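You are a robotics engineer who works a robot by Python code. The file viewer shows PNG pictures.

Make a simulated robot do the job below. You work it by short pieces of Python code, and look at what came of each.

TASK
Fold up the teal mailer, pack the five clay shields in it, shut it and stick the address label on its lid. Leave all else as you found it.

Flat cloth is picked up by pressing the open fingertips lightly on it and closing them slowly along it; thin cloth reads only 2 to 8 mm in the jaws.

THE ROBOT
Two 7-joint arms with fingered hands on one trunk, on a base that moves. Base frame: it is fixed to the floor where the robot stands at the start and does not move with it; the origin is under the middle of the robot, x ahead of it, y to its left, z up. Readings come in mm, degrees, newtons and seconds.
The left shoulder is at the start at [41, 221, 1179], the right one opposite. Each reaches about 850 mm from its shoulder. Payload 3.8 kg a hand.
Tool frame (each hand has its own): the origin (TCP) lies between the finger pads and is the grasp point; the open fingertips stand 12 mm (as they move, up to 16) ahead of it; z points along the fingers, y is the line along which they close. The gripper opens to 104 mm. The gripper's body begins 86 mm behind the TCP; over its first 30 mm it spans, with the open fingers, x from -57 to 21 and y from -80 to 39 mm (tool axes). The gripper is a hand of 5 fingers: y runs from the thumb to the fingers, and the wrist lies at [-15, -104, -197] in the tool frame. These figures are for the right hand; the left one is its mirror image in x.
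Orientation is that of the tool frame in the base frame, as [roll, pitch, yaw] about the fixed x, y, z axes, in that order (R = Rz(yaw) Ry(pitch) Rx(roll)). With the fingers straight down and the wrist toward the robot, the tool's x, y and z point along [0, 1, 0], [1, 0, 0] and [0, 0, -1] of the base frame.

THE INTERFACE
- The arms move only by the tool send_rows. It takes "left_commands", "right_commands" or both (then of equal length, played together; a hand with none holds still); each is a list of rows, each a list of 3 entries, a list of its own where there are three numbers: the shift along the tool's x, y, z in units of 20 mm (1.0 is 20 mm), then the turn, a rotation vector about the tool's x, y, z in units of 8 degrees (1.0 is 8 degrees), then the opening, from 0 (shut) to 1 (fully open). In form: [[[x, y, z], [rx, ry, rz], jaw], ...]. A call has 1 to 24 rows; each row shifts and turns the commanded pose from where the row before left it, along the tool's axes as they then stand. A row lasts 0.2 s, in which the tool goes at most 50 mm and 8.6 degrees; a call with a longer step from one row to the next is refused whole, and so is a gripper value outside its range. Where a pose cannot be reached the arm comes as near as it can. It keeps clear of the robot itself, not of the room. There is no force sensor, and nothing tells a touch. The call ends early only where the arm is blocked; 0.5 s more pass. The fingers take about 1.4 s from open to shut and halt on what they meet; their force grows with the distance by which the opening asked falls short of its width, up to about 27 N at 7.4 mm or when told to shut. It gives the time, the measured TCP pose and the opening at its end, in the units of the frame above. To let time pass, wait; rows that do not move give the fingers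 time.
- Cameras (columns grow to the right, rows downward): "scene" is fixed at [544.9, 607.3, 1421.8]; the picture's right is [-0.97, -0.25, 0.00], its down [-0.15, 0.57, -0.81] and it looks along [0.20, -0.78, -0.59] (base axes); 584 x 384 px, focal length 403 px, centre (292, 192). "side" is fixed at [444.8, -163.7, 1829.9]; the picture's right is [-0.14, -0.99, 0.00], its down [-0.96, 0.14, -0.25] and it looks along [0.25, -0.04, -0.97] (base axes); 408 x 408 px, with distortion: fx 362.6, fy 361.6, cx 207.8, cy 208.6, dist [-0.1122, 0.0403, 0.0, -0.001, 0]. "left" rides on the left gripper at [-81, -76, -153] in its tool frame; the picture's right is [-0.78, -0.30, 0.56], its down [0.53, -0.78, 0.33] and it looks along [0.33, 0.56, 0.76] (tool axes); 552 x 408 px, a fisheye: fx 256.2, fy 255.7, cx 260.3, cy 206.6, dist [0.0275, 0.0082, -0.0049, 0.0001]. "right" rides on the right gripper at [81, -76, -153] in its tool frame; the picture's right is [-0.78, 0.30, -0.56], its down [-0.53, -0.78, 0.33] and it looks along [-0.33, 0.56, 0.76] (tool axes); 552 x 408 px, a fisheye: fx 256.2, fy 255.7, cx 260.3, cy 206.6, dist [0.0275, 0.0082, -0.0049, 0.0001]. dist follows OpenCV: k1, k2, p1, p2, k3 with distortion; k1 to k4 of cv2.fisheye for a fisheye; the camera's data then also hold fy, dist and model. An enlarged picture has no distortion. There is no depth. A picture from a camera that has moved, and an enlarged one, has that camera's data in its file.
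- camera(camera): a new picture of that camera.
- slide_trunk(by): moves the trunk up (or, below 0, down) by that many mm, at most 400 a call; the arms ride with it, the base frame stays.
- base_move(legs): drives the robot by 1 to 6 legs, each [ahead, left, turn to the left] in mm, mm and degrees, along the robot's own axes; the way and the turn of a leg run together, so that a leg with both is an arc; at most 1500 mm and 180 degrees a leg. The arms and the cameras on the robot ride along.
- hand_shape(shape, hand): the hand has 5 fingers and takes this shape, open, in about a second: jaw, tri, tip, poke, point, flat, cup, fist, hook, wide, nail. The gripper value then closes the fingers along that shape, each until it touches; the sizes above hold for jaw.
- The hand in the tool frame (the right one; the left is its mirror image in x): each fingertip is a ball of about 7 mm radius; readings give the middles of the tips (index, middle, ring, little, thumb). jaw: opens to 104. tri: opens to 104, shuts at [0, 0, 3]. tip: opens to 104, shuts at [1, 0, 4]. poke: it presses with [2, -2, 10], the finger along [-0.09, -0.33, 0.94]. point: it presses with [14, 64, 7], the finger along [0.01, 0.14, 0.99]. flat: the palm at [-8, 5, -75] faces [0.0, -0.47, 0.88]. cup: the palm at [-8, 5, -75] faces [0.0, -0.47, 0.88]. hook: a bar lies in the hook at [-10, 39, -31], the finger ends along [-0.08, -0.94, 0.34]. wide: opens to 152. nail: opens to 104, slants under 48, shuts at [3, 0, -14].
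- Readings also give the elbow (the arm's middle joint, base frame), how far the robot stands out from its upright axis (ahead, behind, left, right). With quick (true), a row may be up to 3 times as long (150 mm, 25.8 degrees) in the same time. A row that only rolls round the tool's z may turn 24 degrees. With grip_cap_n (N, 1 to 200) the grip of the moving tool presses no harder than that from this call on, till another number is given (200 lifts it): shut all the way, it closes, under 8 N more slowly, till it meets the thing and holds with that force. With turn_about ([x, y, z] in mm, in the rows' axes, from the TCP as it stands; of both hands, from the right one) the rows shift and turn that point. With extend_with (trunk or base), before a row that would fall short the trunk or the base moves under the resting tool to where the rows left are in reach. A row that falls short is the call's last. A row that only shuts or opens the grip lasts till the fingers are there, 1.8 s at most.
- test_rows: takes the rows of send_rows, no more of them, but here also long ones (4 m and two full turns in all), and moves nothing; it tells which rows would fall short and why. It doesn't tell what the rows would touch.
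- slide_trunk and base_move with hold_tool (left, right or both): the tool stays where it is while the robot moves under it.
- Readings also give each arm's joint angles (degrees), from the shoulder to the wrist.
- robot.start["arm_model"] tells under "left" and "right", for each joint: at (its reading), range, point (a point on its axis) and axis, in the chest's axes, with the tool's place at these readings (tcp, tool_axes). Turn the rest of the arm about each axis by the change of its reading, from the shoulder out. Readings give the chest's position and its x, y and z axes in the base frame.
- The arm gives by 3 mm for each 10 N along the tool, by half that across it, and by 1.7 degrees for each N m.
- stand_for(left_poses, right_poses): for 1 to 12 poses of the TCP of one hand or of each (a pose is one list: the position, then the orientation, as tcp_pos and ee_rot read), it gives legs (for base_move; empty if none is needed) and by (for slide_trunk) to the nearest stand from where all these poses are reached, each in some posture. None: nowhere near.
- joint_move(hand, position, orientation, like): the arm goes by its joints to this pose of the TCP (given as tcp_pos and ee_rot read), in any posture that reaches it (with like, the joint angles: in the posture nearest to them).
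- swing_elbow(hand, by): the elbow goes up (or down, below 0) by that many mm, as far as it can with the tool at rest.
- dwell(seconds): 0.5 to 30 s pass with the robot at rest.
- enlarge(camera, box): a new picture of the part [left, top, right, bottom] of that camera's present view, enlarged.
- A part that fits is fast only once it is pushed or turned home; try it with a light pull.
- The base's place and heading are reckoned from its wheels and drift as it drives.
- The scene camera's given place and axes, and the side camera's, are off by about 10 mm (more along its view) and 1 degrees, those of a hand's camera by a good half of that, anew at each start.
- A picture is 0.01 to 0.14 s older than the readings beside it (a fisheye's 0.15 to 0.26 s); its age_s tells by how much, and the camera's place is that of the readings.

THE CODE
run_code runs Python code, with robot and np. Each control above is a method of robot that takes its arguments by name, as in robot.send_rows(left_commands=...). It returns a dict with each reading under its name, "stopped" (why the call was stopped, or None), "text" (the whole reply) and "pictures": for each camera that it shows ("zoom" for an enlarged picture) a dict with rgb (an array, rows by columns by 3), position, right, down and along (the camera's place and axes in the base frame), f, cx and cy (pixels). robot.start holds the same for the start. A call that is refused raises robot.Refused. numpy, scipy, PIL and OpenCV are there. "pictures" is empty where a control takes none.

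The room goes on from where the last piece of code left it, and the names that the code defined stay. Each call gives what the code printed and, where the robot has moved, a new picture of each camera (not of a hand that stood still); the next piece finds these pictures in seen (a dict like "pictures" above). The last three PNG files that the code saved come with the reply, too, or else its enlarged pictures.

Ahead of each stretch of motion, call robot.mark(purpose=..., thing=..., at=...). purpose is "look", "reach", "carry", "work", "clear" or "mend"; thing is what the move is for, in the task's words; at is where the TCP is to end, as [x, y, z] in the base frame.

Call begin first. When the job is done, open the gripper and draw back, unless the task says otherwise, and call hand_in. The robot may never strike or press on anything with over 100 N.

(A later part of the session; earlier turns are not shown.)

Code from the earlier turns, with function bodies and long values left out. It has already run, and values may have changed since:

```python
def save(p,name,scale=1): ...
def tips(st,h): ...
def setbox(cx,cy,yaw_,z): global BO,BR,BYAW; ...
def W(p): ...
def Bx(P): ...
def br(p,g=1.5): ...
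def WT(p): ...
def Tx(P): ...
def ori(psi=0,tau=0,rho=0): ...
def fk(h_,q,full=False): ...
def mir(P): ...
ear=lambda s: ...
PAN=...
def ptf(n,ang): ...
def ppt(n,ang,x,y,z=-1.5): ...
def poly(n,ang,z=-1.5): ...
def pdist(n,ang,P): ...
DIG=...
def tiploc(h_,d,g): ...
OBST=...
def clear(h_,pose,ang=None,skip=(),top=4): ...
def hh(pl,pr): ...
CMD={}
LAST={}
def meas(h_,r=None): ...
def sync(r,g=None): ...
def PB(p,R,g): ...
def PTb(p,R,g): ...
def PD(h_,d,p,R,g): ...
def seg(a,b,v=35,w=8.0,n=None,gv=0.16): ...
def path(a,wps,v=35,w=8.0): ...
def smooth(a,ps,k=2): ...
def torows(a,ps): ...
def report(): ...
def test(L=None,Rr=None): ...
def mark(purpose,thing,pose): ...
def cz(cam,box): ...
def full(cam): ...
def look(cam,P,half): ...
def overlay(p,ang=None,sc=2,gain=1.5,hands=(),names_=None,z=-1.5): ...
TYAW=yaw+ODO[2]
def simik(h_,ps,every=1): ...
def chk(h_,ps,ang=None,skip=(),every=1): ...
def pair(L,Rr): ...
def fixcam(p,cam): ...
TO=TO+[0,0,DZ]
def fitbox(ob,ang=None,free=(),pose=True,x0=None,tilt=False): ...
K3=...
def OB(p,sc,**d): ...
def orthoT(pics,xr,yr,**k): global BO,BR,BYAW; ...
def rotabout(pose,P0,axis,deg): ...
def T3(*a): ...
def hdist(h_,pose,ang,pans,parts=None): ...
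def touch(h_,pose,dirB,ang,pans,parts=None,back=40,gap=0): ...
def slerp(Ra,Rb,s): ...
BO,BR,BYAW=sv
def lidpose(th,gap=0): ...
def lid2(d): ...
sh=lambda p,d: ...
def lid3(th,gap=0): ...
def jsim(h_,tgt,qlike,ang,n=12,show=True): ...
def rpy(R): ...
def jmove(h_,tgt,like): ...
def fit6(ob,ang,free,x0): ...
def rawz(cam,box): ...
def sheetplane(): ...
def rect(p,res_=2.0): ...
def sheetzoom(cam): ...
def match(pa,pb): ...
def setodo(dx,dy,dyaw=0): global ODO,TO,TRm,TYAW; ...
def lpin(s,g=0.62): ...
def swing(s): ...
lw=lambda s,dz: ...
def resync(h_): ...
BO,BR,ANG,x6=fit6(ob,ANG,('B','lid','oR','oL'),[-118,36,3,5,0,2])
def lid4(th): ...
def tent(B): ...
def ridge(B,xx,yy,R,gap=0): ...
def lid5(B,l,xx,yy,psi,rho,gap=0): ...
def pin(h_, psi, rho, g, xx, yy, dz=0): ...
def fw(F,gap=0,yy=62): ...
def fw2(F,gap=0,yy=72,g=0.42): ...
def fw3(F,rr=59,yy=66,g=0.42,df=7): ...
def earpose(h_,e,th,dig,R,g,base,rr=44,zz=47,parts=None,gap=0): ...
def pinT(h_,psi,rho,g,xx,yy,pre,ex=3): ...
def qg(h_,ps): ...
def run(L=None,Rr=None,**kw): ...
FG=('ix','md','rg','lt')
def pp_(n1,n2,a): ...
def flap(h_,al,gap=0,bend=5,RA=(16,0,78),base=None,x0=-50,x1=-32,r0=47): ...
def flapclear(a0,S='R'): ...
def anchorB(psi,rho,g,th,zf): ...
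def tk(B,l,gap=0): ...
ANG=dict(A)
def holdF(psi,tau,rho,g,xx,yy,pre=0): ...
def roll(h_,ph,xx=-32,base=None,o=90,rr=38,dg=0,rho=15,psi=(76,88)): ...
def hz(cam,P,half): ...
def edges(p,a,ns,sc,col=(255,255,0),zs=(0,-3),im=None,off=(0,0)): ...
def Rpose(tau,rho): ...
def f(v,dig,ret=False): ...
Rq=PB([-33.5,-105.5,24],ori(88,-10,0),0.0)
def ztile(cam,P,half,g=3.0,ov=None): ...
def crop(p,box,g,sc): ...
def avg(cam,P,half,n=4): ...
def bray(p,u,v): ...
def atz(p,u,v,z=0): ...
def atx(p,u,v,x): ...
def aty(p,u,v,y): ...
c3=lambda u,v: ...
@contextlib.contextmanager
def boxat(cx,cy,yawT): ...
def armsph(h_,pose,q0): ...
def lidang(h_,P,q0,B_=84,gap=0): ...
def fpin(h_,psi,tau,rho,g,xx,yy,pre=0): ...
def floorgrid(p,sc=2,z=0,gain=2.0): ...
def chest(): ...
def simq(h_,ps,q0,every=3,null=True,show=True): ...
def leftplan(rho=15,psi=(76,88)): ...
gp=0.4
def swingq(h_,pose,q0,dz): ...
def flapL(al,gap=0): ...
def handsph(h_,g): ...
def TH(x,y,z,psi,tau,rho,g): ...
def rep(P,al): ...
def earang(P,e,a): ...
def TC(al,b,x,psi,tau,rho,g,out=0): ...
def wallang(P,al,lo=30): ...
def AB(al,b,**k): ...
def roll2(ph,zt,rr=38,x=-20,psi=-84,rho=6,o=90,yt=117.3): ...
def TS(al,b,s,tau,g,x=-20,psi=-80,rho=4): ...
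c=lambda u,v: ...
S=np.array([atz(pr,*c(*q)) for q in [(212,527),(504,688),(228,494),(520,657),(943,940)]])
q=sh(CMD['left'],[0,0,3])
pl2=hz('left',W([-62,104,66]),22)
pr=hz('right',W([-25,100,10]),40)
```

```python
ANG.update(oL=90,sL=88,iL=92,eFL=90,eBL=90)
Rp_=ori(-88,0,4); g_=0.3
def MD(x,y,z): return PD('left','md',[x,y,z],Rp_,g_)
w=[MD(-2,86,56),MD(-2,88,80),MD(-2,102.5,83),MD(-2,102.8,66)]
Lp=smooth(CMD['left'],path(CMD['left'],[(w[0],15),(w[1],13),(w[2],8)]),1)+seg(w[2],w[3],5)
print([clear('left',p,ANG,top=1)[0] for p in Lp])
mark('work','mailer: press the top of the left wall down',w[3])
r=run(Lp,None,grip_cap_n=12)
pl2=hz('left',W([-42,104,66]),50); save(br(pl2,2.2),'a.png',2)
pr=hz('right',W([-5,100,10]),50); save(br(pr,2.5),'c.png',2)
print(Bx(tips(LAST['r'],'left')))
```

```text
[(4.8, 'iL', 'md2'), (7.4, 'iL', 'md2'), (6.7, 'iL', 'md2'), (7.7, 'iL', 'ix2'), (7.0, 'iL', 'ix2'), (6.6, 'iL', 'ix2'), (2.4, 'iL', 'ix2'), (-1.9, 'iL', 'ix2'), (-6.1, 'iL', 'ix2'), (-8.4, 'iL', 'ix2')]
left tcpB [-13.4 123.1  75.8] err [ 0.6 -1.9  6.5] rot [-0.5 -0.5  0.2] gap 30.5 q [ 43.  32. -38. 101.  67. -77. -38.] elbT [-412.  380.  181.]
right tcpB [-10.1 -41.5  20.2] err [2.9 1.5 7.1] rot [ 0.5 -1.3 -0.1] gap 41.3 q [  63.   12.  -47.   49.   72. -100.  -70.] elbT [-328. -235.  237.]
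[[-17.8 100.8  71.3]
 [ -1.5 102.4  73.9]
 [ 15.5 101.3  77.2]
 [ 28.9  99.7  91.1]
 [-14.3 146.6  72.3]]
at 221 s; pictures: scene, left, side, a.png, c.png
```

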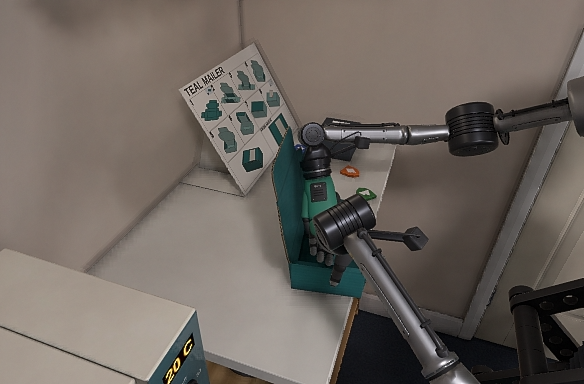

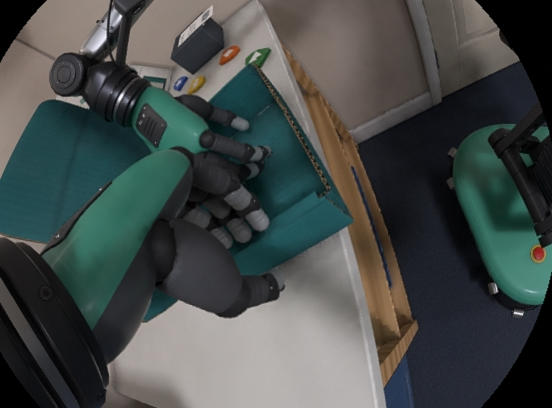

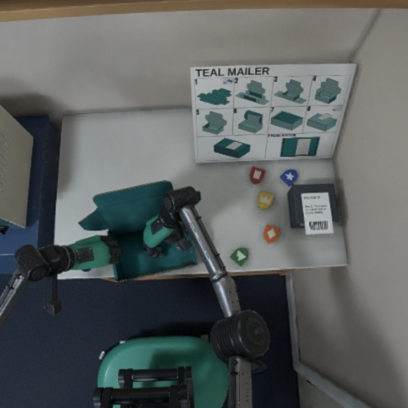

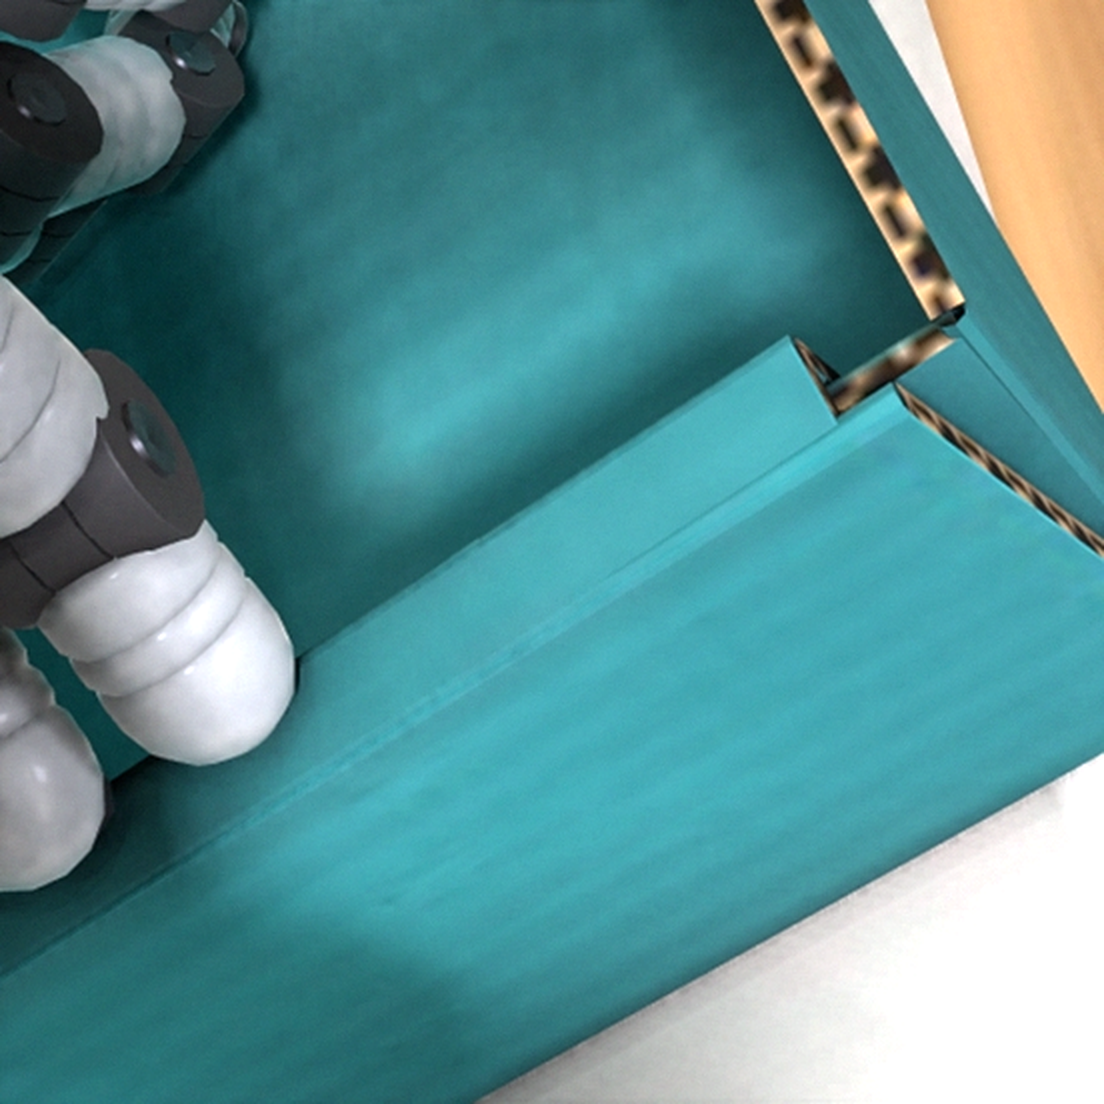

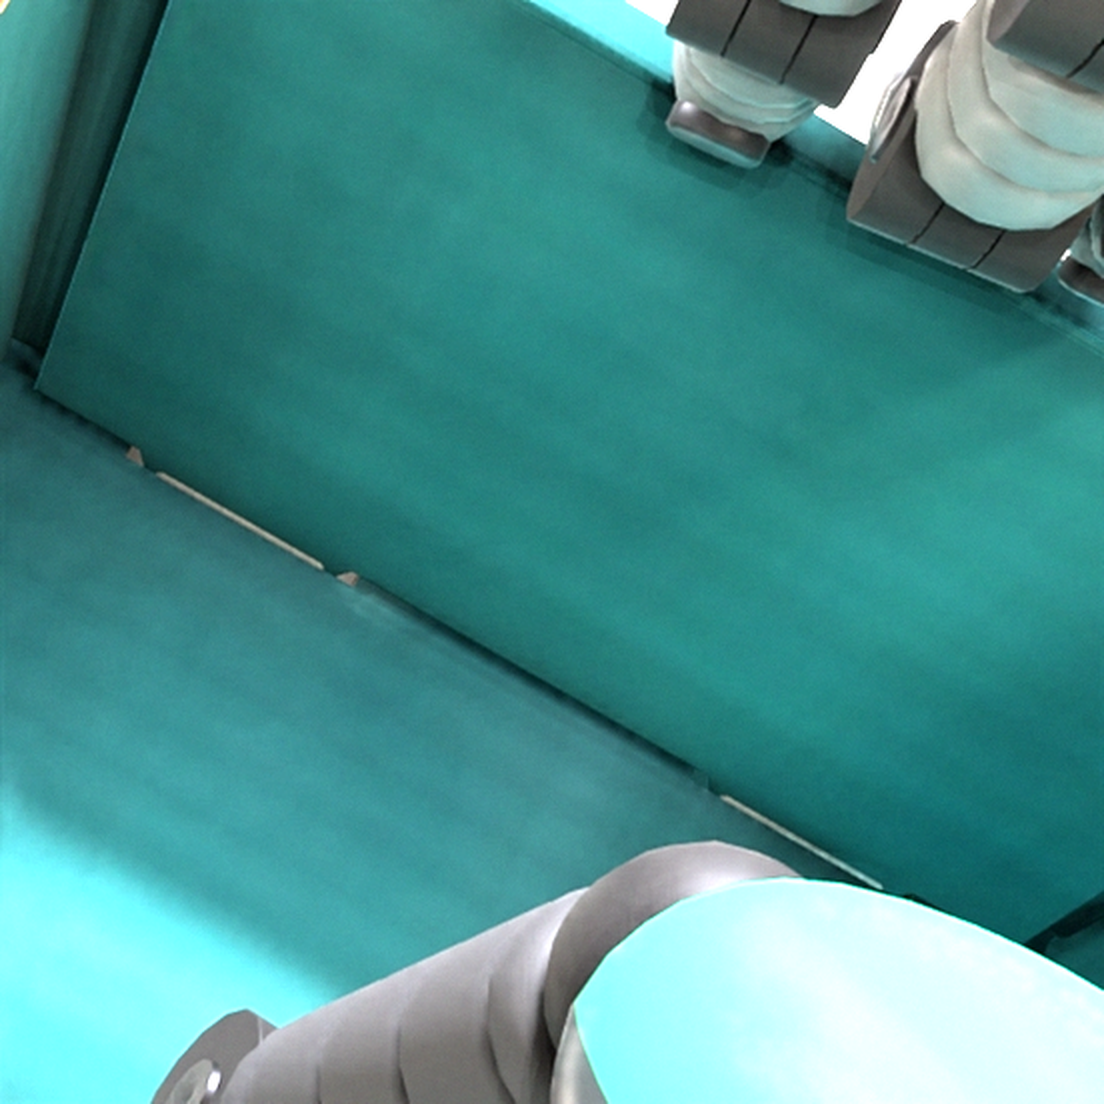

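```python
q=sh(CMD['left'],[0,1.0,-5])
r=run(seg(CMD['left'],q,2.5),None)
pr2=hz('right',W([-5,100,10]),50); save(np.hstack([crop(pr,(40,200,200,320),2.5,4),crop(pr2,(40,200,200,320),2.5,4)]),'c.png',1)
print(Bx(tips(LAST['r'],'left')))
```

```text
left tcpB [-13.1 123.3  75.5] err [ 0.9 -2.6 11.2] rot [-0.9 -0.7  0.4] gap 30.7 q [ 42.  32. -38. 101.  67. -76. -38.] elbT [-412.  381.  179.]
right tcpB [-10.1 -41.8  19.8] err [2.8 1.2 6.7] rot [ 0.4 -1.2 -0.3] gap 41.3 q [  63.   12.  -47.   49.   72. -100.  -70.] elbT [-328. -235.  237.]
[[-17.4 101.1  71.1]
 [ -1.  102.4  74. ]
 [ 15.9 101.7  77.2]
 [ 29.3 100.3  91.1]
 [-14.  146.9  71.8]]
at 223 s; pictures: scene, side, c.png
```

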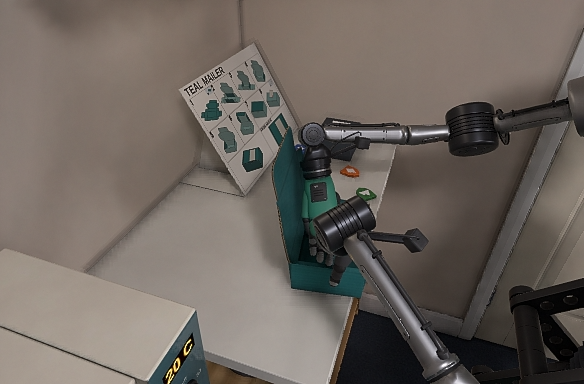

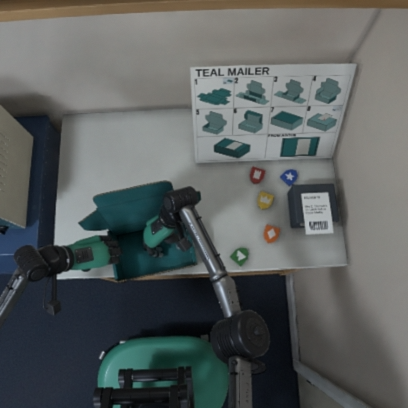

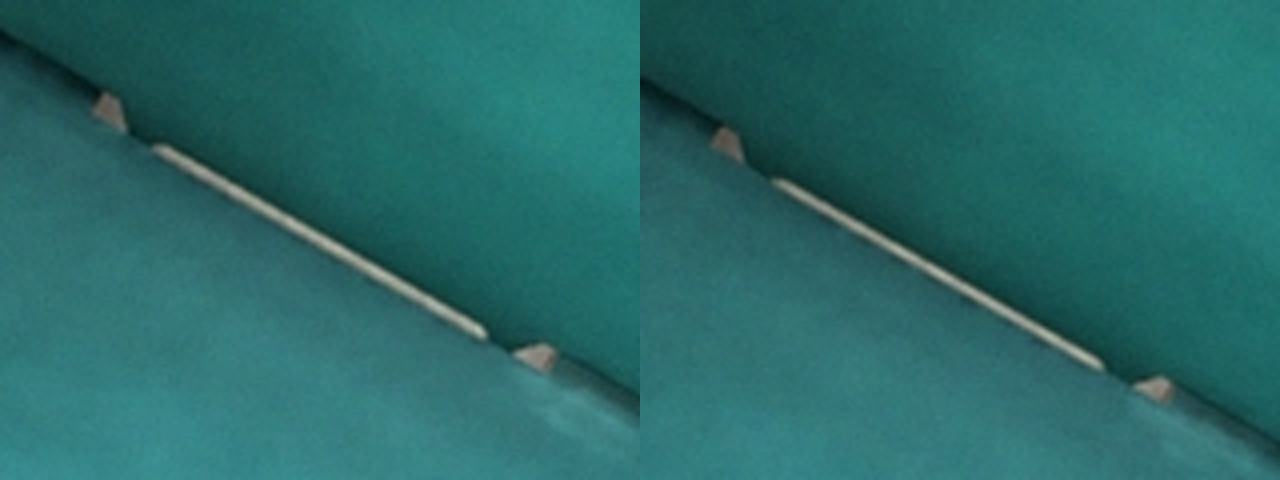

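```python
Lc=sh(CMD['left'],[0,0,6.5]); Rc=sh(CMD['right'],[0,0,1.5])
gl_=(Bx(Lc[0]),BR.T@Lc[1],Lc[2]); gr_=(Bx(Rc[0]),BR.T@Rc[1],Rc[2]); b0=Tx(BO); y0=BYAW-TYAW
Lp=[Lc];Rp=[Rc]
for s in [0.08,0.22,0.4,0.58,0.76,0.92,1]:
    with boxat(b0[0]+(-62-b0[0])*s,b0[1]+(-30-b0[1])*s,y0*(1-s)): Lp.append(PB(*gl_)); Rp.append(PB(*gr_))
o=simq('right',Rp,LAST['r']['right_joint angles'],every=7,null=False); o=simq('left',Lp,LAST['r']['left_joint angles'],every=7,null=False)
assert o[-1][2]<1
mark('carry','mailer: slide it fully onto the table',Rp[-1])
r=run(Lp,Rp)
P=WT([-62,-30,0]); setbox(P[0],P[1],TYAW,TO[2])
ps=look('side',W([20,0,40]),75); pc=look('scene',W([0,20,60]),110)
save(overlay(ps,ANG,2,1.4,hands=('left','right')),'a.png',1); save(overlay(pc,ANG,2,1.4,hands=('left','right')),'b.png',1)
```

```text
0 [-13. -43.  15.] [  64.   11.  -47.   46.   72. -100.  -71.] dq 2 e 0 elb [-330. -232.  237.]
7 [ 21. -45.  15.] [ 71.   4. -46.  28.  71. -94. -72.] dq 2 e 0 elb [-313. -200.  269.]
0 [-14. 126.  71.] [ 43.  32. -38. 100.  67. -77. -38.] dq 1 e 0 elb [-413.  382.  182.]
7 [ 48. 122.  71.] [ 53.  24. -40.  78.  74. -81. -58.] dq 2 e 0 elb [-368.  345.  206.]
left tcpB [ 46.3 121.1  76.9] err [-1.5 -0.6  6.1] rot [-0.6 -0.  -0.3] gap 30.9 q [ 53.  24. -39.  79.  74. -82. -57.] elbT [-365.  344.  207.]
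right tcpB [ 21.  -42.3  21.1] err [0.1 2.9 6.5] rot [ 0.8 -1.1  0.3] gap 41.4 q [ 69.   6. -45.  33.  71. -95. -70.] elbT [-314. -212.  262.]
at 225 s; pictures: scene, right, left, side, a.png, b.png
```

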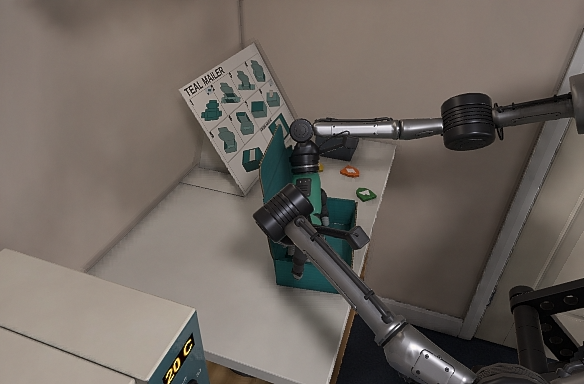

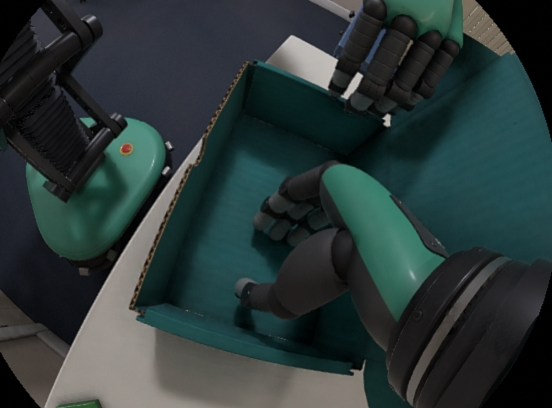

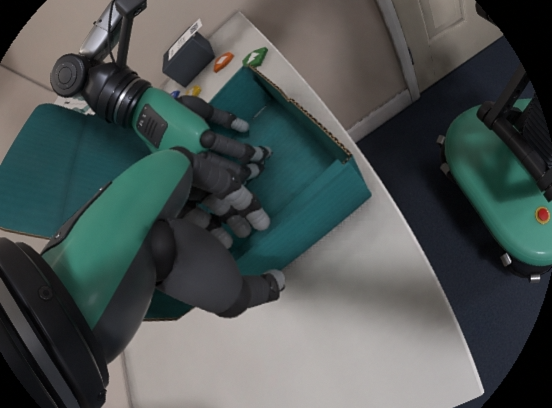

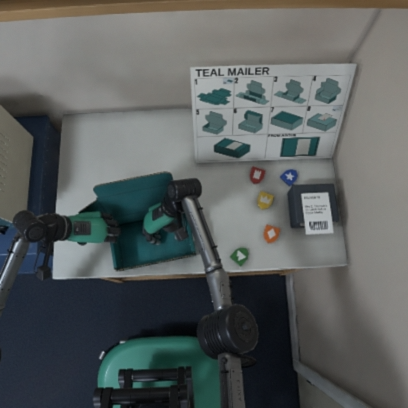

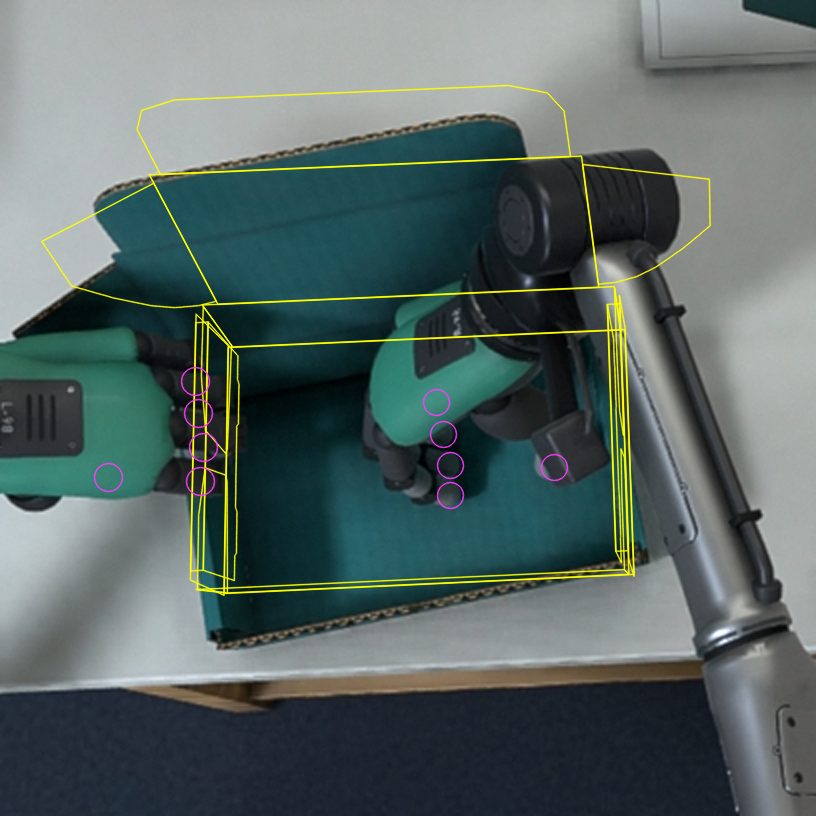

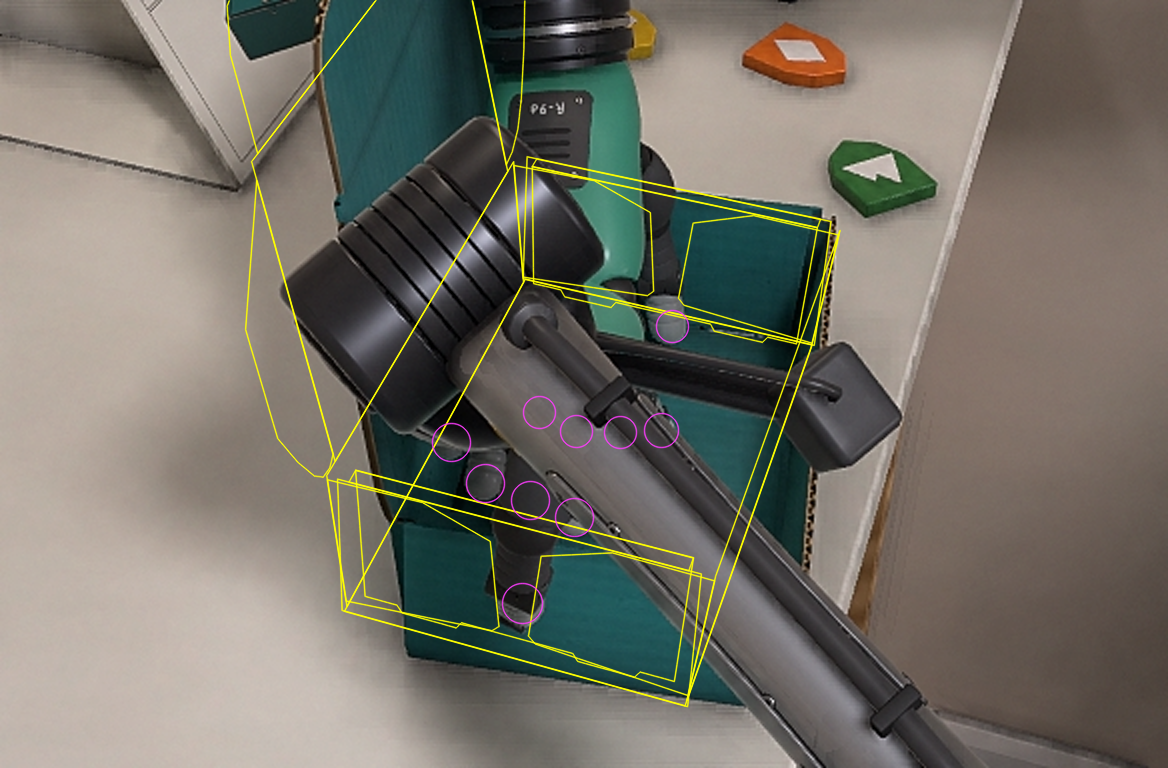

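```python
K3['oRFo']=('oR',-68,-177,-3); K3['tLc']=('tk',325,71,-1.5); K3['tRc']=('tk',325,-71,-1.5)
ob=OB(ps,2,fLm=(219,647),fRm=(648,561),oLF=(208,640),wLm=(15,333),lidL=(115,257))+OB(pc,2,fRm=(833,217),oLB0=(408,656))
x,A=fitbox(ob,dict(ANG,B=83),free=('lid','wL','F'))
setbox(x[0],x[1],x[2],TO[2]); ANG.update(A)
save(overlay(ps,ANG,2,1.4,hands=('left','right')),'a.png',1)
pl=hz('left',W([60,130,110]),130); save(overlay(pl,ANG,2,1.8,hands=('left',),names_=['lid','wL','tk','oL','B']),'b.png',1)
print(Bx(tips(LAST['r'],'left')),Bx(tips(LAST['r'],'right')))
print(clear('left',meas('left')+(0.3,),ANG,skip=('iL','sL','oL','eFL','eBL')),clear('right',meas('right')+(gp,),ANG,skip=('base','table')))
```

```text
centre T [-75.2 -29.4  -0. ] yawT 9.1 pitch 0.0 {'lid': -0.8, 'wL': 15.7, 'F': 85.1} res [ 0.5  0.4 -2.4 -0.5  0.8 -0.1 -0.1  0.   0.1 -0.   0.6 -0.6  0.1 -0.8]
[[  9.4 102.1  72.5]
 [ 25.8  98.1  74.1]
 [ 42.4  97.   78.2]
 [ 55.5  93.2  92. ]
 [ 20.6 146.7  73.4]] [[-12.1 -12.8  14.5]
 [  4.9 -14.7   9. ]
 [ 22.9 -13.9   7. ]
 [ 38.8 -14.   14.4]
 [ -9.9 -69.5  23.5]]
[(10.6, 'lid', 'lt1'), (11.0, 'wL', 'lt1'), (27.3, 'B', 'lt2'), (34.1, 'tk', 'palm')] [(-0.1, 'lid', 'palm'), (1.0, 'tk', 'wrist'), (2.3, 'B', 'lt0'), (6.2, 'wR', 'flange')]
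at 225 s; pictures: a.png, b.png
```

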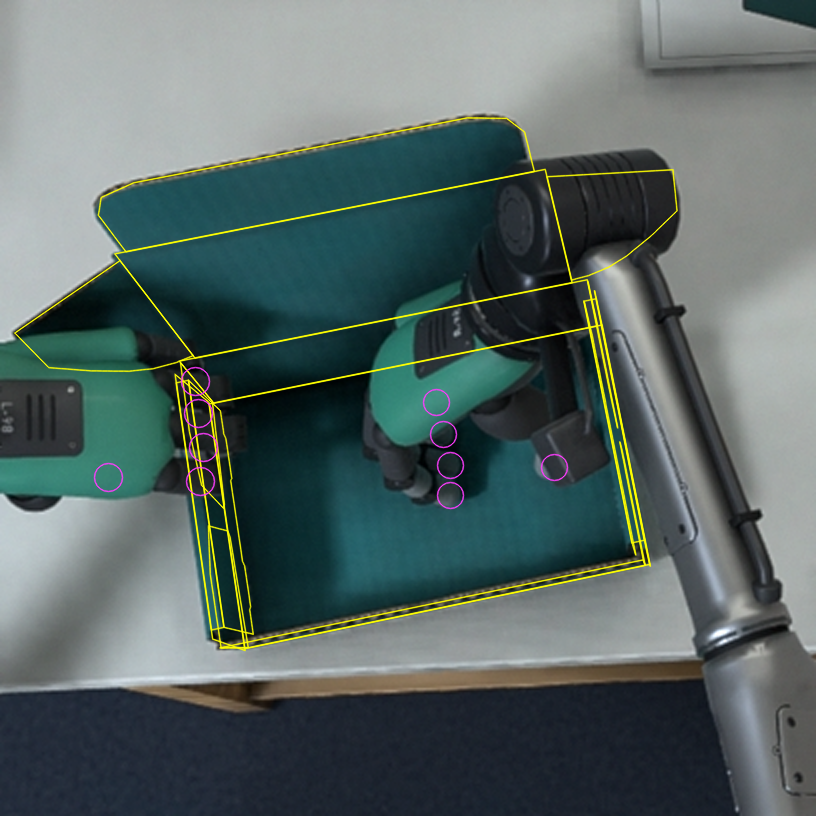

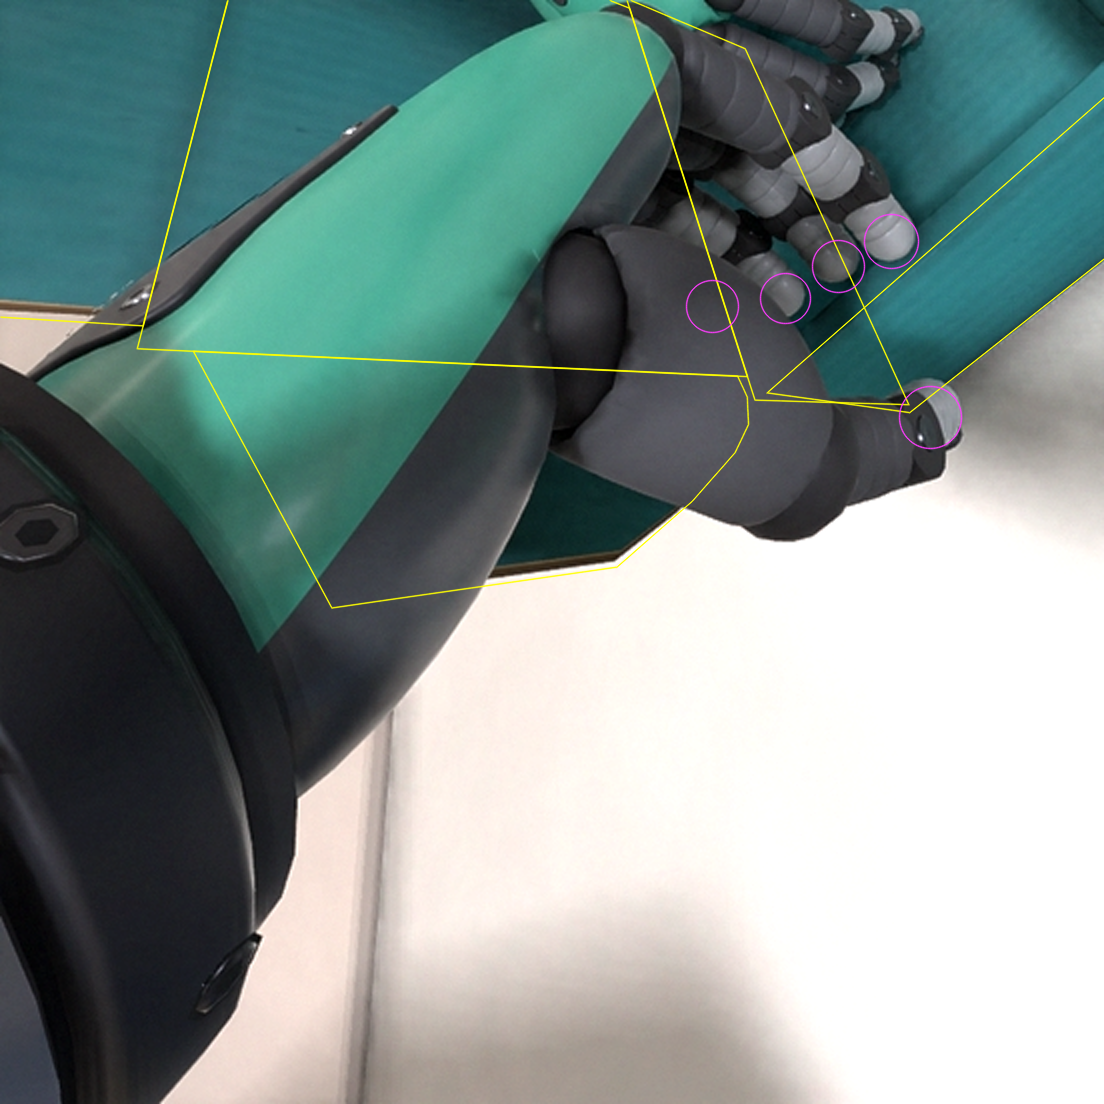

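```python
def wingpose(h_,th,R,g,base,L=207,d=43,gap=0,dig='th'):
    s=1 if h_=='left' else -1; w='wL' if s>0 else 'wR'; a=dict(base); a[w]=th; n=ptf(w,a)[0][:,2]
    return touch(h_,PD(h_,dig,ppt(w,a,L,s*(98+d),-12),R,g),n,a,[w],(dig,) if dig=='th' else FG,back=30,gap=gap),a
RWl=ori(3,0,-66); gW=0.45
WL=[wingpose('left',th,RWl,gW,ANG) for th in (16,35,55,75,95,113)]
pre=wingpose('left',16,RWl,gW,ANG,gap=11)[0]
Lc=CMD['left']; print(Bx(pre[0]))
v1=sh((Lc[0],Lc[1],0.3),[-14,4,24]); v2=PB([15,190,125],slerp(BR.T@Lc[1],RWl,.45),gW); v3=PB([100,197,138],slerp(BR.T@Lc[1],RWl,.95),gW); v4=sh(pre,[4,26,0])
Lp=smooth(Lc,path(Lc,[(v1,15),(v2,30),(v3,30),(v4,22),(pre,14)]),1)
for p in Lp: print(np.round(Bx(p[0])),clear('left',p,ANG,top=2))
for p,a in WL: print(a['wL'],np.round(Bx(p[0])),clear('left',p,a,skip=('wL',),top=2),hh(p,meas('right')+(gp,))[0])
o=simq('left',Lp+[p for p,a in WL],LAST['r']['left_joint angles'],every=3,null=False)
```

```text
[122.8 148.8 137.5]
[ 12. 126.  83.] [(3.2, 'sL', 'ix2'), (3.3, 'iL', 'ix2')]
[  7. 130.  93.] [(13.8, 'sL', 'ix2'), (13.9, 'oL', 'ix2')]
[  6. 137.  99.] [(14.5, 'wL', 'lt0'), (21.5, 'oL', 'md2')]
[  8. 146. 103.] [(4.5, 'wL', 'lt0'), (28.4, 'lid', 'lt1')]
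[  9. 155. 108.] [(-5.0, 'wL', 'lt0'), (33.1, 'lid', 'rg0')]
[ 11. 163. 112.] [(-6.7, 'wL', 'lt2'), (40.5, 'lid', 'rg0')]
[ 12. 172. 116.] [(-3.7, 'wL', 'rg0'), (50.0, 'lid', 'rg1')]
[ 14. 181. 121.] [(3.4, 'wL', 'rg1'), (59.3, 'oven', 'wrist')]
[ 17. 188. 124.] [(9.5, 'wL', 'md1'), (57.2, 'oven', 'flange')]
[ 26. 191. 127.] [(12.1, 'wL', 'md1'), (50.1, 'oven', 'flange')]
[ 36. 192. 128.] [(9.2, 'wL', 'ix1'), (43.9, 'oven', 'flange')]
[ 47. 193. 130.] [(9.5, 'wL', 'ix2'), (39.3, 'oven', 'flange')]
[ 58. 194. 132.] [(15.4, 'wL', 'ix2'), (36.2, 'oven', 'flange')]
[ 68. 194. 133.] [(25.7, 'wL', 'ix2'), (32.4, 'oven', 'flange')]
[ 79. 195. 135.] [(29.5, 'oven', 'flange'), (37.3, 'wL', 'ix2')]
[ 89. 196. 136.] [(27.6, 'oven', 'flange'), (33.1, 'knobs', 'flange')]
[101. 194. 138.] [(26.4, 'oven', 'flange'), (30.5, 'wL', 'th2')]
[113. 186. 138.] [(23.5, 'wL', 'th2'), (26.5, 'oven', 'flange')]
[123. 174. 138.] [(19.7, 'wL', 'th2'), (30.2, 'oven', 'flange')]
[125. 162. 137.] [(16.2, 'wL', 'th2'), (38.3, 'oven', 'flange')]
[123. 149. 137.] [(10.8, 'wL', 'th2'), (38.7, 'lid', 'th2')]
16 [112. 146. 139.] [(35.3, 'lid', 'th2'), (58.5, 'oven', 'flange')] 136.0
35 [ 98. 142. 141.] [(35.3, 'lid', 'th2'), (66.7, 'tk', 'th2')] 129.2
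55 [ 86. 134. 143.] [(35.0, 'lid', 'ix2'), (56.1, 'tk', 'ix2')] 119.1
75 [ 77. 121. 144.] [(19.9, 'lid', 'ix2'), (46.0, 'tk', 'ix2')] 106.8
95 [ 73. 107. 144.] [(8.7, 'lid', 'ix2'), (38.0, 'tk', 'ix2')] 93.3
113 [ 73.  93. 144.] [(8.7, 'lid', 'ix2'), (33.4, 'tk', 'ix1')] 81.3
0 [ 12. 126.  83.] [ 53.  25. -39.  81.  74. -82. -56.] dq 2 e 0 elb [-370.  350.  207.]
3 [  8. 146. 103.] [ 49.  29. -32.  85.  79. -81. -46.] dq 4 e 0 elb [-388.  370.  199.]
6 [ 12. 172. 116.] [ 41.  33. -23.  87.  85. -75. -33.] dq 4 e 0 elb [-417.  389.  185.]
9 [ 26. 191. 127.] [ 34.  34. -16.  89.  88. -68. -19.] dq 5 e 0 elb [-443.  398.  172.]
12 [ 58. 194. 132.] [ 31.  32. -12.  87.  86. -59.  -4.] dq 6 e 0 elb [-452.  391.  161.]
15 [ 89. 196. 136.] [ 28.  30. -10.  87.  80. -50.  17.] dq 7 e 0 elb [-460.  382.  150.]
18 [123. 174. 138.] [ 32.  25. -13.  84.  71. -44.  31.] dq 3 e 0 elb [-443.  361.  148.]
21 [112. 146. 139.] [ 31.  24. -15.  87.  65. -43.  38.] dq 3 e 0 elb [-446.  352.  142.]
24 [ 77. 121. 144.] [ 26.  23. -16.  97.  57. -43.  46.] dq 3 e 0 elb [-467.  349.  130.]
26 [ 73.  93. 144.] [ 27.  20. -18.  97.  52. -42.  49.] dq 2 e 0 elb [-461.  333.  126.]
at 225 s; pictures: none, as the robot has not moved
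```

```python
Rc0=BR.T@Lc[1]
v1=sh((Lc[0],Lc[1],0.3),[-16,6,22]); v2=PB([-10,195,112],slerp(Rc0,RWl,.3),gW); v3=PB([55,203,130],slerp(Rc0,RWl,.75),gW); v4=PB([118,185,138],RWl,gW)
Lp=smooth(Lc,path(Lc,[(v1,15),(v2,30),(v3,30),(v4,25),(pre,18)]),1)
cl=[clear('left',p,ANG,top=1)[0] for p in Lp]; print(cl)
assert min(c[0] for c in cl[2:])>9
Rq=sh(CMD['right'],[0,0,-2.5])
mark('work','mailer: crease the left wing of the lid',WL[-1][0])
r=run(Lp+[p for p,a in WL],[Rq])
a=WL[-1][1]
pl=hz('left',W([50,90,140]),130); save(overlay(pl,a,2,1.8,hands=('left',),names_=['lid','wL','tk','oL','B']),'b.png',1)
ps=look('side',W([20,0,40]),75); save(overlay(ps,a,2,1.4,hands=('left','right')),'a.png',1)
```

```text
[(2.2, 'sL', 'ix2'), (12.1, 'oL', 'ix2'), (18.8, 'wL', 'lt0'), (11.9, 'wL', 'lt0'), (8.6, 'wL', 'lt1'), (16.5, 'wL', 'lt1'), (21.6, 'wL', 'rg0'), (21.3, 'wL', 'rg1'), (21.1, 'wL', 'md1'), (19.8, 'wL', 'md1'), (19.5, 'wL', 'ix1'), (19.5, 'wL', 'ix2'), (20.6, 'wL', 'ix2'), (25.3, 'wL', 'ix2'), (33.4, 'wL', 'ix2'), (29.6, 'oven', 'flange'), (26.2, 'wL', 'th2'), (21.1, 'wL', 'th2'), (16.0, 'wL', 'th2'), (12.5, 'wL', 'th2'), (10.8, 'wL', 'th2')]
Traceback (most recent call last):
  File "code204", line 5, in <module>
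    assert min(c[0] for c in cl[2:])>9
           ^^^^^^^^^^^^^^^^^^^^^^^^^^^
AssertionError
at 225 s; pictures: none, as the robot has not moved
```

```python
v2=PB([-18,195,112],slerp(Rc0,RWl,.3),gW)
Lp=smooth(Lc,path(Lc,[(v1,15),(v2,30),(v3,30),(v4,25),(pre,18)]),1)
cl=[clear('left',p,ANG,top=1)[0][0] for p in Lp]; print(cl)
assert min(cl[2:])>9
Rq=sh(CMD['right'],[0,0,-2.5])
mark('work','mailer: crease the left wing of the lid',WL[-1][0])
r=run(Lp+[p for p,a in WL],[Rq])
a=WL[-1][1]
pl=hz('left',W([50,90,140]),130); save(overlay(pl,a,2,1.8,hands=('left',),names_=['lid','wL','tk','oL','B']),'b.png',1)
ps=look('side',W([20,0,40]),75); save(overlay(ps,a,2,1.4,hands=('left','right')),'a.png',1)
```

```text
[2.2, 12.1, 20.4, 14.9, 13.3, 21.3, 27.6, 25.8, 24.3, 21.6, 21.5, 20.3, 20.6, 25.2, 33.4, 29.6, 26.2, 21.1, 16.0, 12.5, 10.8]
left tcpB [ 74.3  92.9 147.9] err [ 0.8 -0.2  3.7] rot [ 0.1 -0.4  0. ] gap 49.1 q [ 27.  20. -18.  97.  52. -42.  50.] elbT [-461.  334.  127.]
right tcpB [ -4.8 -39.9  20. ] err [1.9 3.3 7.9] rot [ 0.9 -1.5  0.5] gap 41.4 q [ 69.   6. -45.  33.  71. -94. -71.] elbT [-314. -209.  261.]
at 232 s; pictures: scene, left, side, b.png, a.png
```

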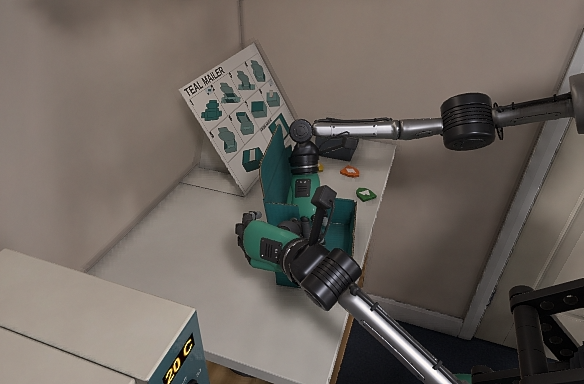

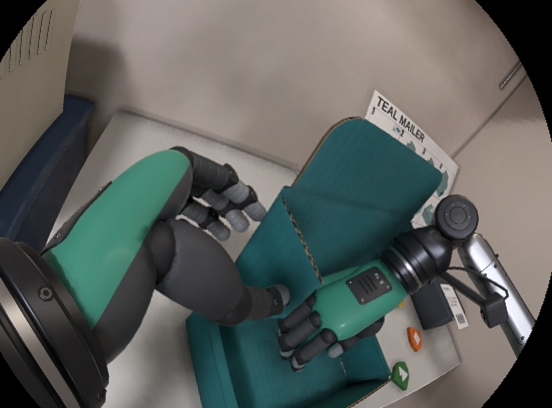

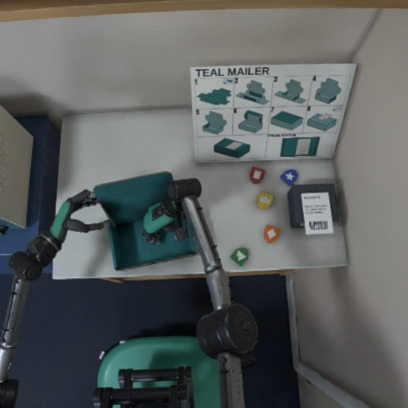

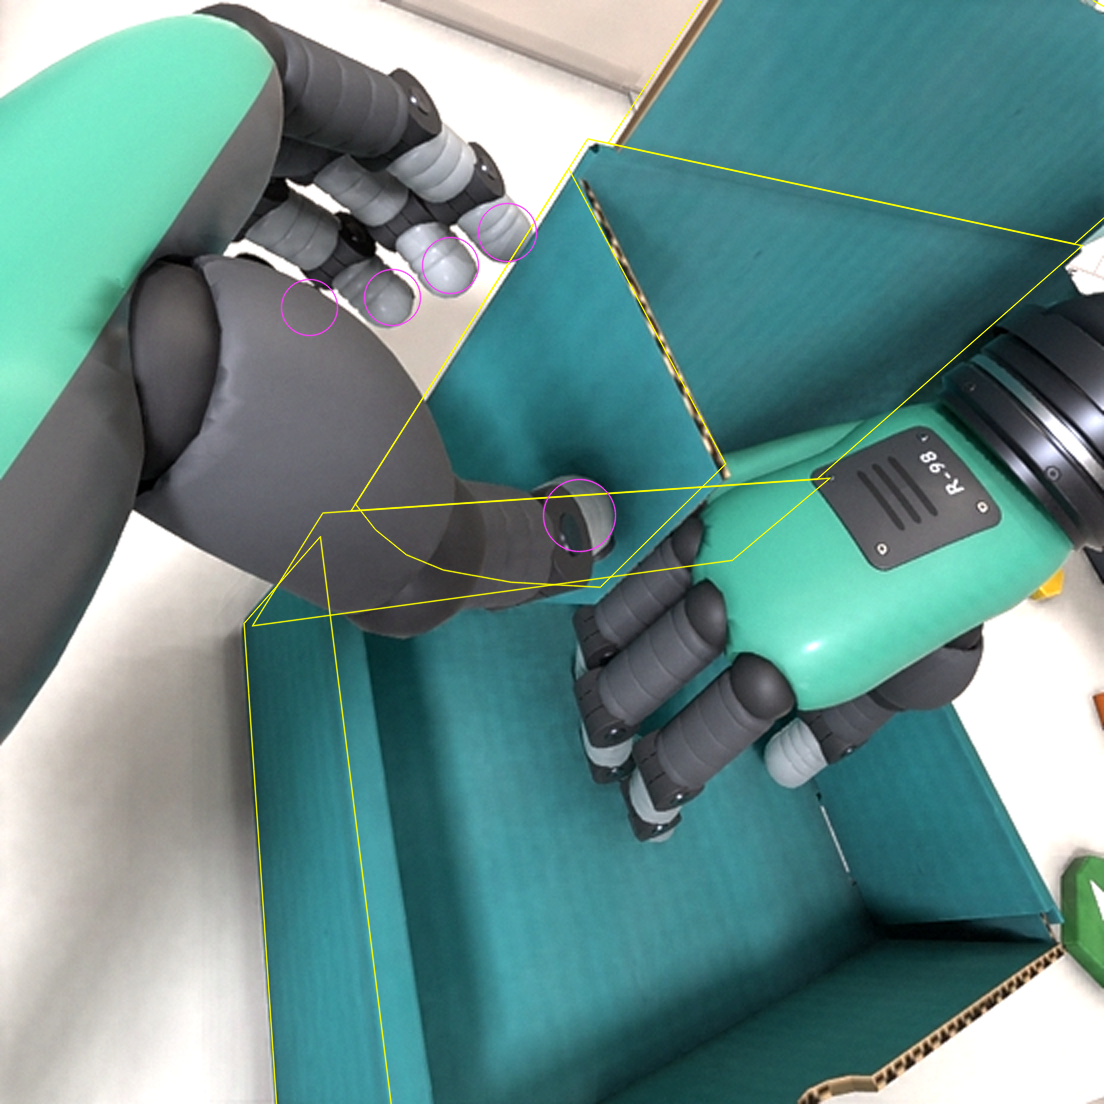

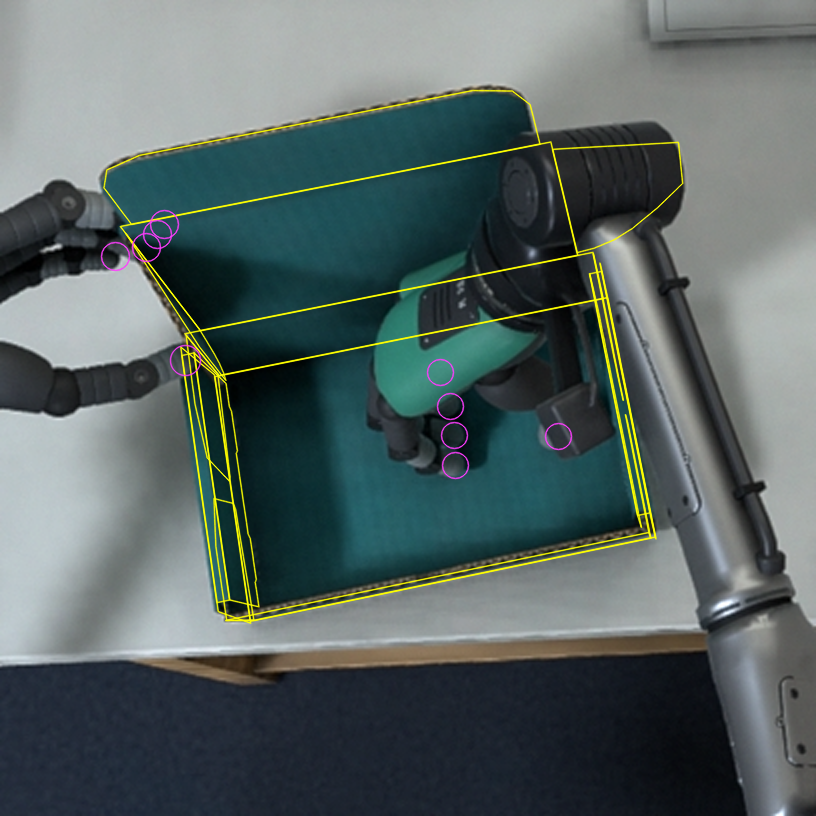

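```python
import inspect
print(ANG); report()
```

```text
{'B': 83, 'lid': -0.8, 'wL': 15.7, 'wR': -1.0, 'eBL': 90, 'eBR': 90, 'F': 85.1, 'eFR': 90, 'oR': 90, 'sR': 90, 'iR': 90, 'eFL': 90, 'oL': 90, 'sL': 88, 'iL': 92}
left tcpB [ 74.3  92.9 147.9] err [ 0.8 -0.2  3.7] rot [ 0.1 -0.4  0. ] gap 49.1 q [ 27.  20. -18.  97.  52. -42.  50.] elbT [-461.  334.  127.]
right tcpB [ -4.8 -39.9  20. ] err [1.9 3.3 7.9] rot [ 0.9 -1.5  0.5] gap 41.4 q [ 69.   6. -45.  33.  71. -94. -71.] elbT [-314. -209.  261.]
at 232 s; pictures: none, as the robot has not moved
```

```python
print(OBST); print(PAN); print(DIG)
a=robot.camera(camera='scene')['pictures']['scene']; b=robot.camera(camera='side')['pictures']['side']
save(a['rgb'],'a.png',2); save(b['rgb'],'b.png',2)
```

```text
{'table': ([-175, -575, -40], [347, 264, -3]), 'oven': ([-28, 348, 0], [264, 700, 231]), 'cab': ([-97, 313, -800], [350, 800, -2]), 'disp': ([-58, -535, 0], [73, -424, 92]), 'wallR': ([-1500, -700, -900], [400, -577, 1500]), 'wallB': ([350, -700, -900], [450, 900, 1500]), 'green': ([-160, -295, -3], [-105, -240, 8]), 'orange': ([-98, -392, -3], [-46, -340, 8]), 'knobs': ([-52, 355, 20], [-28, 440, 150])}
{'base': (None, None, None, [(-67, -108.5), (67, -108.5), (67, 108.5), (-67, 108.5)]), 'F': ('base', (-67, 0), (0, 1), [(-67, -106), (-67, 106), (-134, 106), (-134, -106)]), 'B': ('base', (67, 0), (0, -1), [(67, -106), (67, 106), (133.5, 106), (133.5, -106)]), 'lid': ('B', (133.5, 0), (0, -1), [(133.5, -98), (133.5, 98), (264.5, 98), (264.5, -98)]), 'tk': ('lid', (264.5, 0), (0, -1), [(264.5, -93), (264.5, 93), (303, 93), (318, 87), (325, 71), (325, -71), (318, -87), (303, -93)]), 'eFL': ('F', (0, 106), (1, 0), [(-70, 106), (-70, 165), (-73, 168), (-116, 168), (-129, 143), (-131.5, 106)]), 'eBL': ('B', (0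, 106), (1, 0), [(70, 106), (70, 165), (73, 168), (116, 168), (129, 143), (131.5, 106)]), 'wL': ('lid', (0, 98), (1, 0), [(137, 98), (138, 107), (143, 118), (152, 128), (170, 142), (192, 156), (237, 156), (257, 98)]), 'oL': ('base', (0, 108.5), (1, 0), [(-68, 108.5), (68, 108.5), (68, 177), (-68, 177)]), 'sL': ('oL', (0, 177), (1, 0), [(-63.5, 177), (63.5, 177), (63.5, 183.3), (-63.5, 183.3)]), 'iL': ('sL', (0, 183.3), (1, 0), [(-63.5, 183.3), (63.5, 183.3), (61, 248), (48, 248), (46, 251.5), (24, 251.5), (22, 248), (-22, 248), (-24, 251.5), (-46, 251.5), (-48, 248), (-61, 248)]), 'eFR': ('F', (0, -106), (-1, 0), [(-70, -106), (-70, -165), (-73, -168), (-116, -168), (-129, -143), (-131.5, -106)]), 'eBR': ('B', (0, -106), (-1, 0), [(70, -106), (70, -165), (73, -168), (116, -168), (129, -143), (131.5, -106)]), 'wR': ('lid', (0, -98), (-1, 0), [(137, -98), (138, -107), (143, -118), (152, -128), (170, -142), (192, -156), (237, -156), (257, -98)]), 'oR': ('base', (0, -108.5), (-1, 0), [(-68, -108.5), (68, -108.5), (68, -177), (-68, -177)]), 'sR': ('oR', (0, -177), (-1, 0), [(-63.5, -177), (63.5, -177), (63.5, -183.3), (-63.5, -183.3)]), 'iR': ('sR', (0, -183.3), (-1, 0), [(-63.5, -183.3), (63.5, -183.3), (61, -248), (48, -248), (46, -251.5), (24, -251.5), (22, -248), (-22, -248), (-24, -251.5), (-46, -251.5), (-48, -248), (-61, -248)])}
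{'ix': ([(13, 33, -80), (10, 57, -46), (9, 63, -19), (6, 58.5, 2.6)], (6, 7, 4)), 'md': ([(-7, 36, -78), (-15, 63, -42), (-15, 65, -16), (-11, 58.8, 4.3)], (-11, 7, 4)), 'rg': ([(-27, 33, -80), (-33, 59, -43), (-33, 64, -18), (-28, 59.5, 0.3)], (-27, 8, 0)), 'lt': ([(-48, 24, -80), (-50, 39, -49), (-49, 50, -31), (-43, 56.7, -19)], (-42, 10, -12)), 'th': ([(3, -30, -90), (2, -42, -54), (-2, -53, -21), (0, -59.3, 2.3)], (0, -8, 3))}
at 232 s; pictures: a.png, b.png
```

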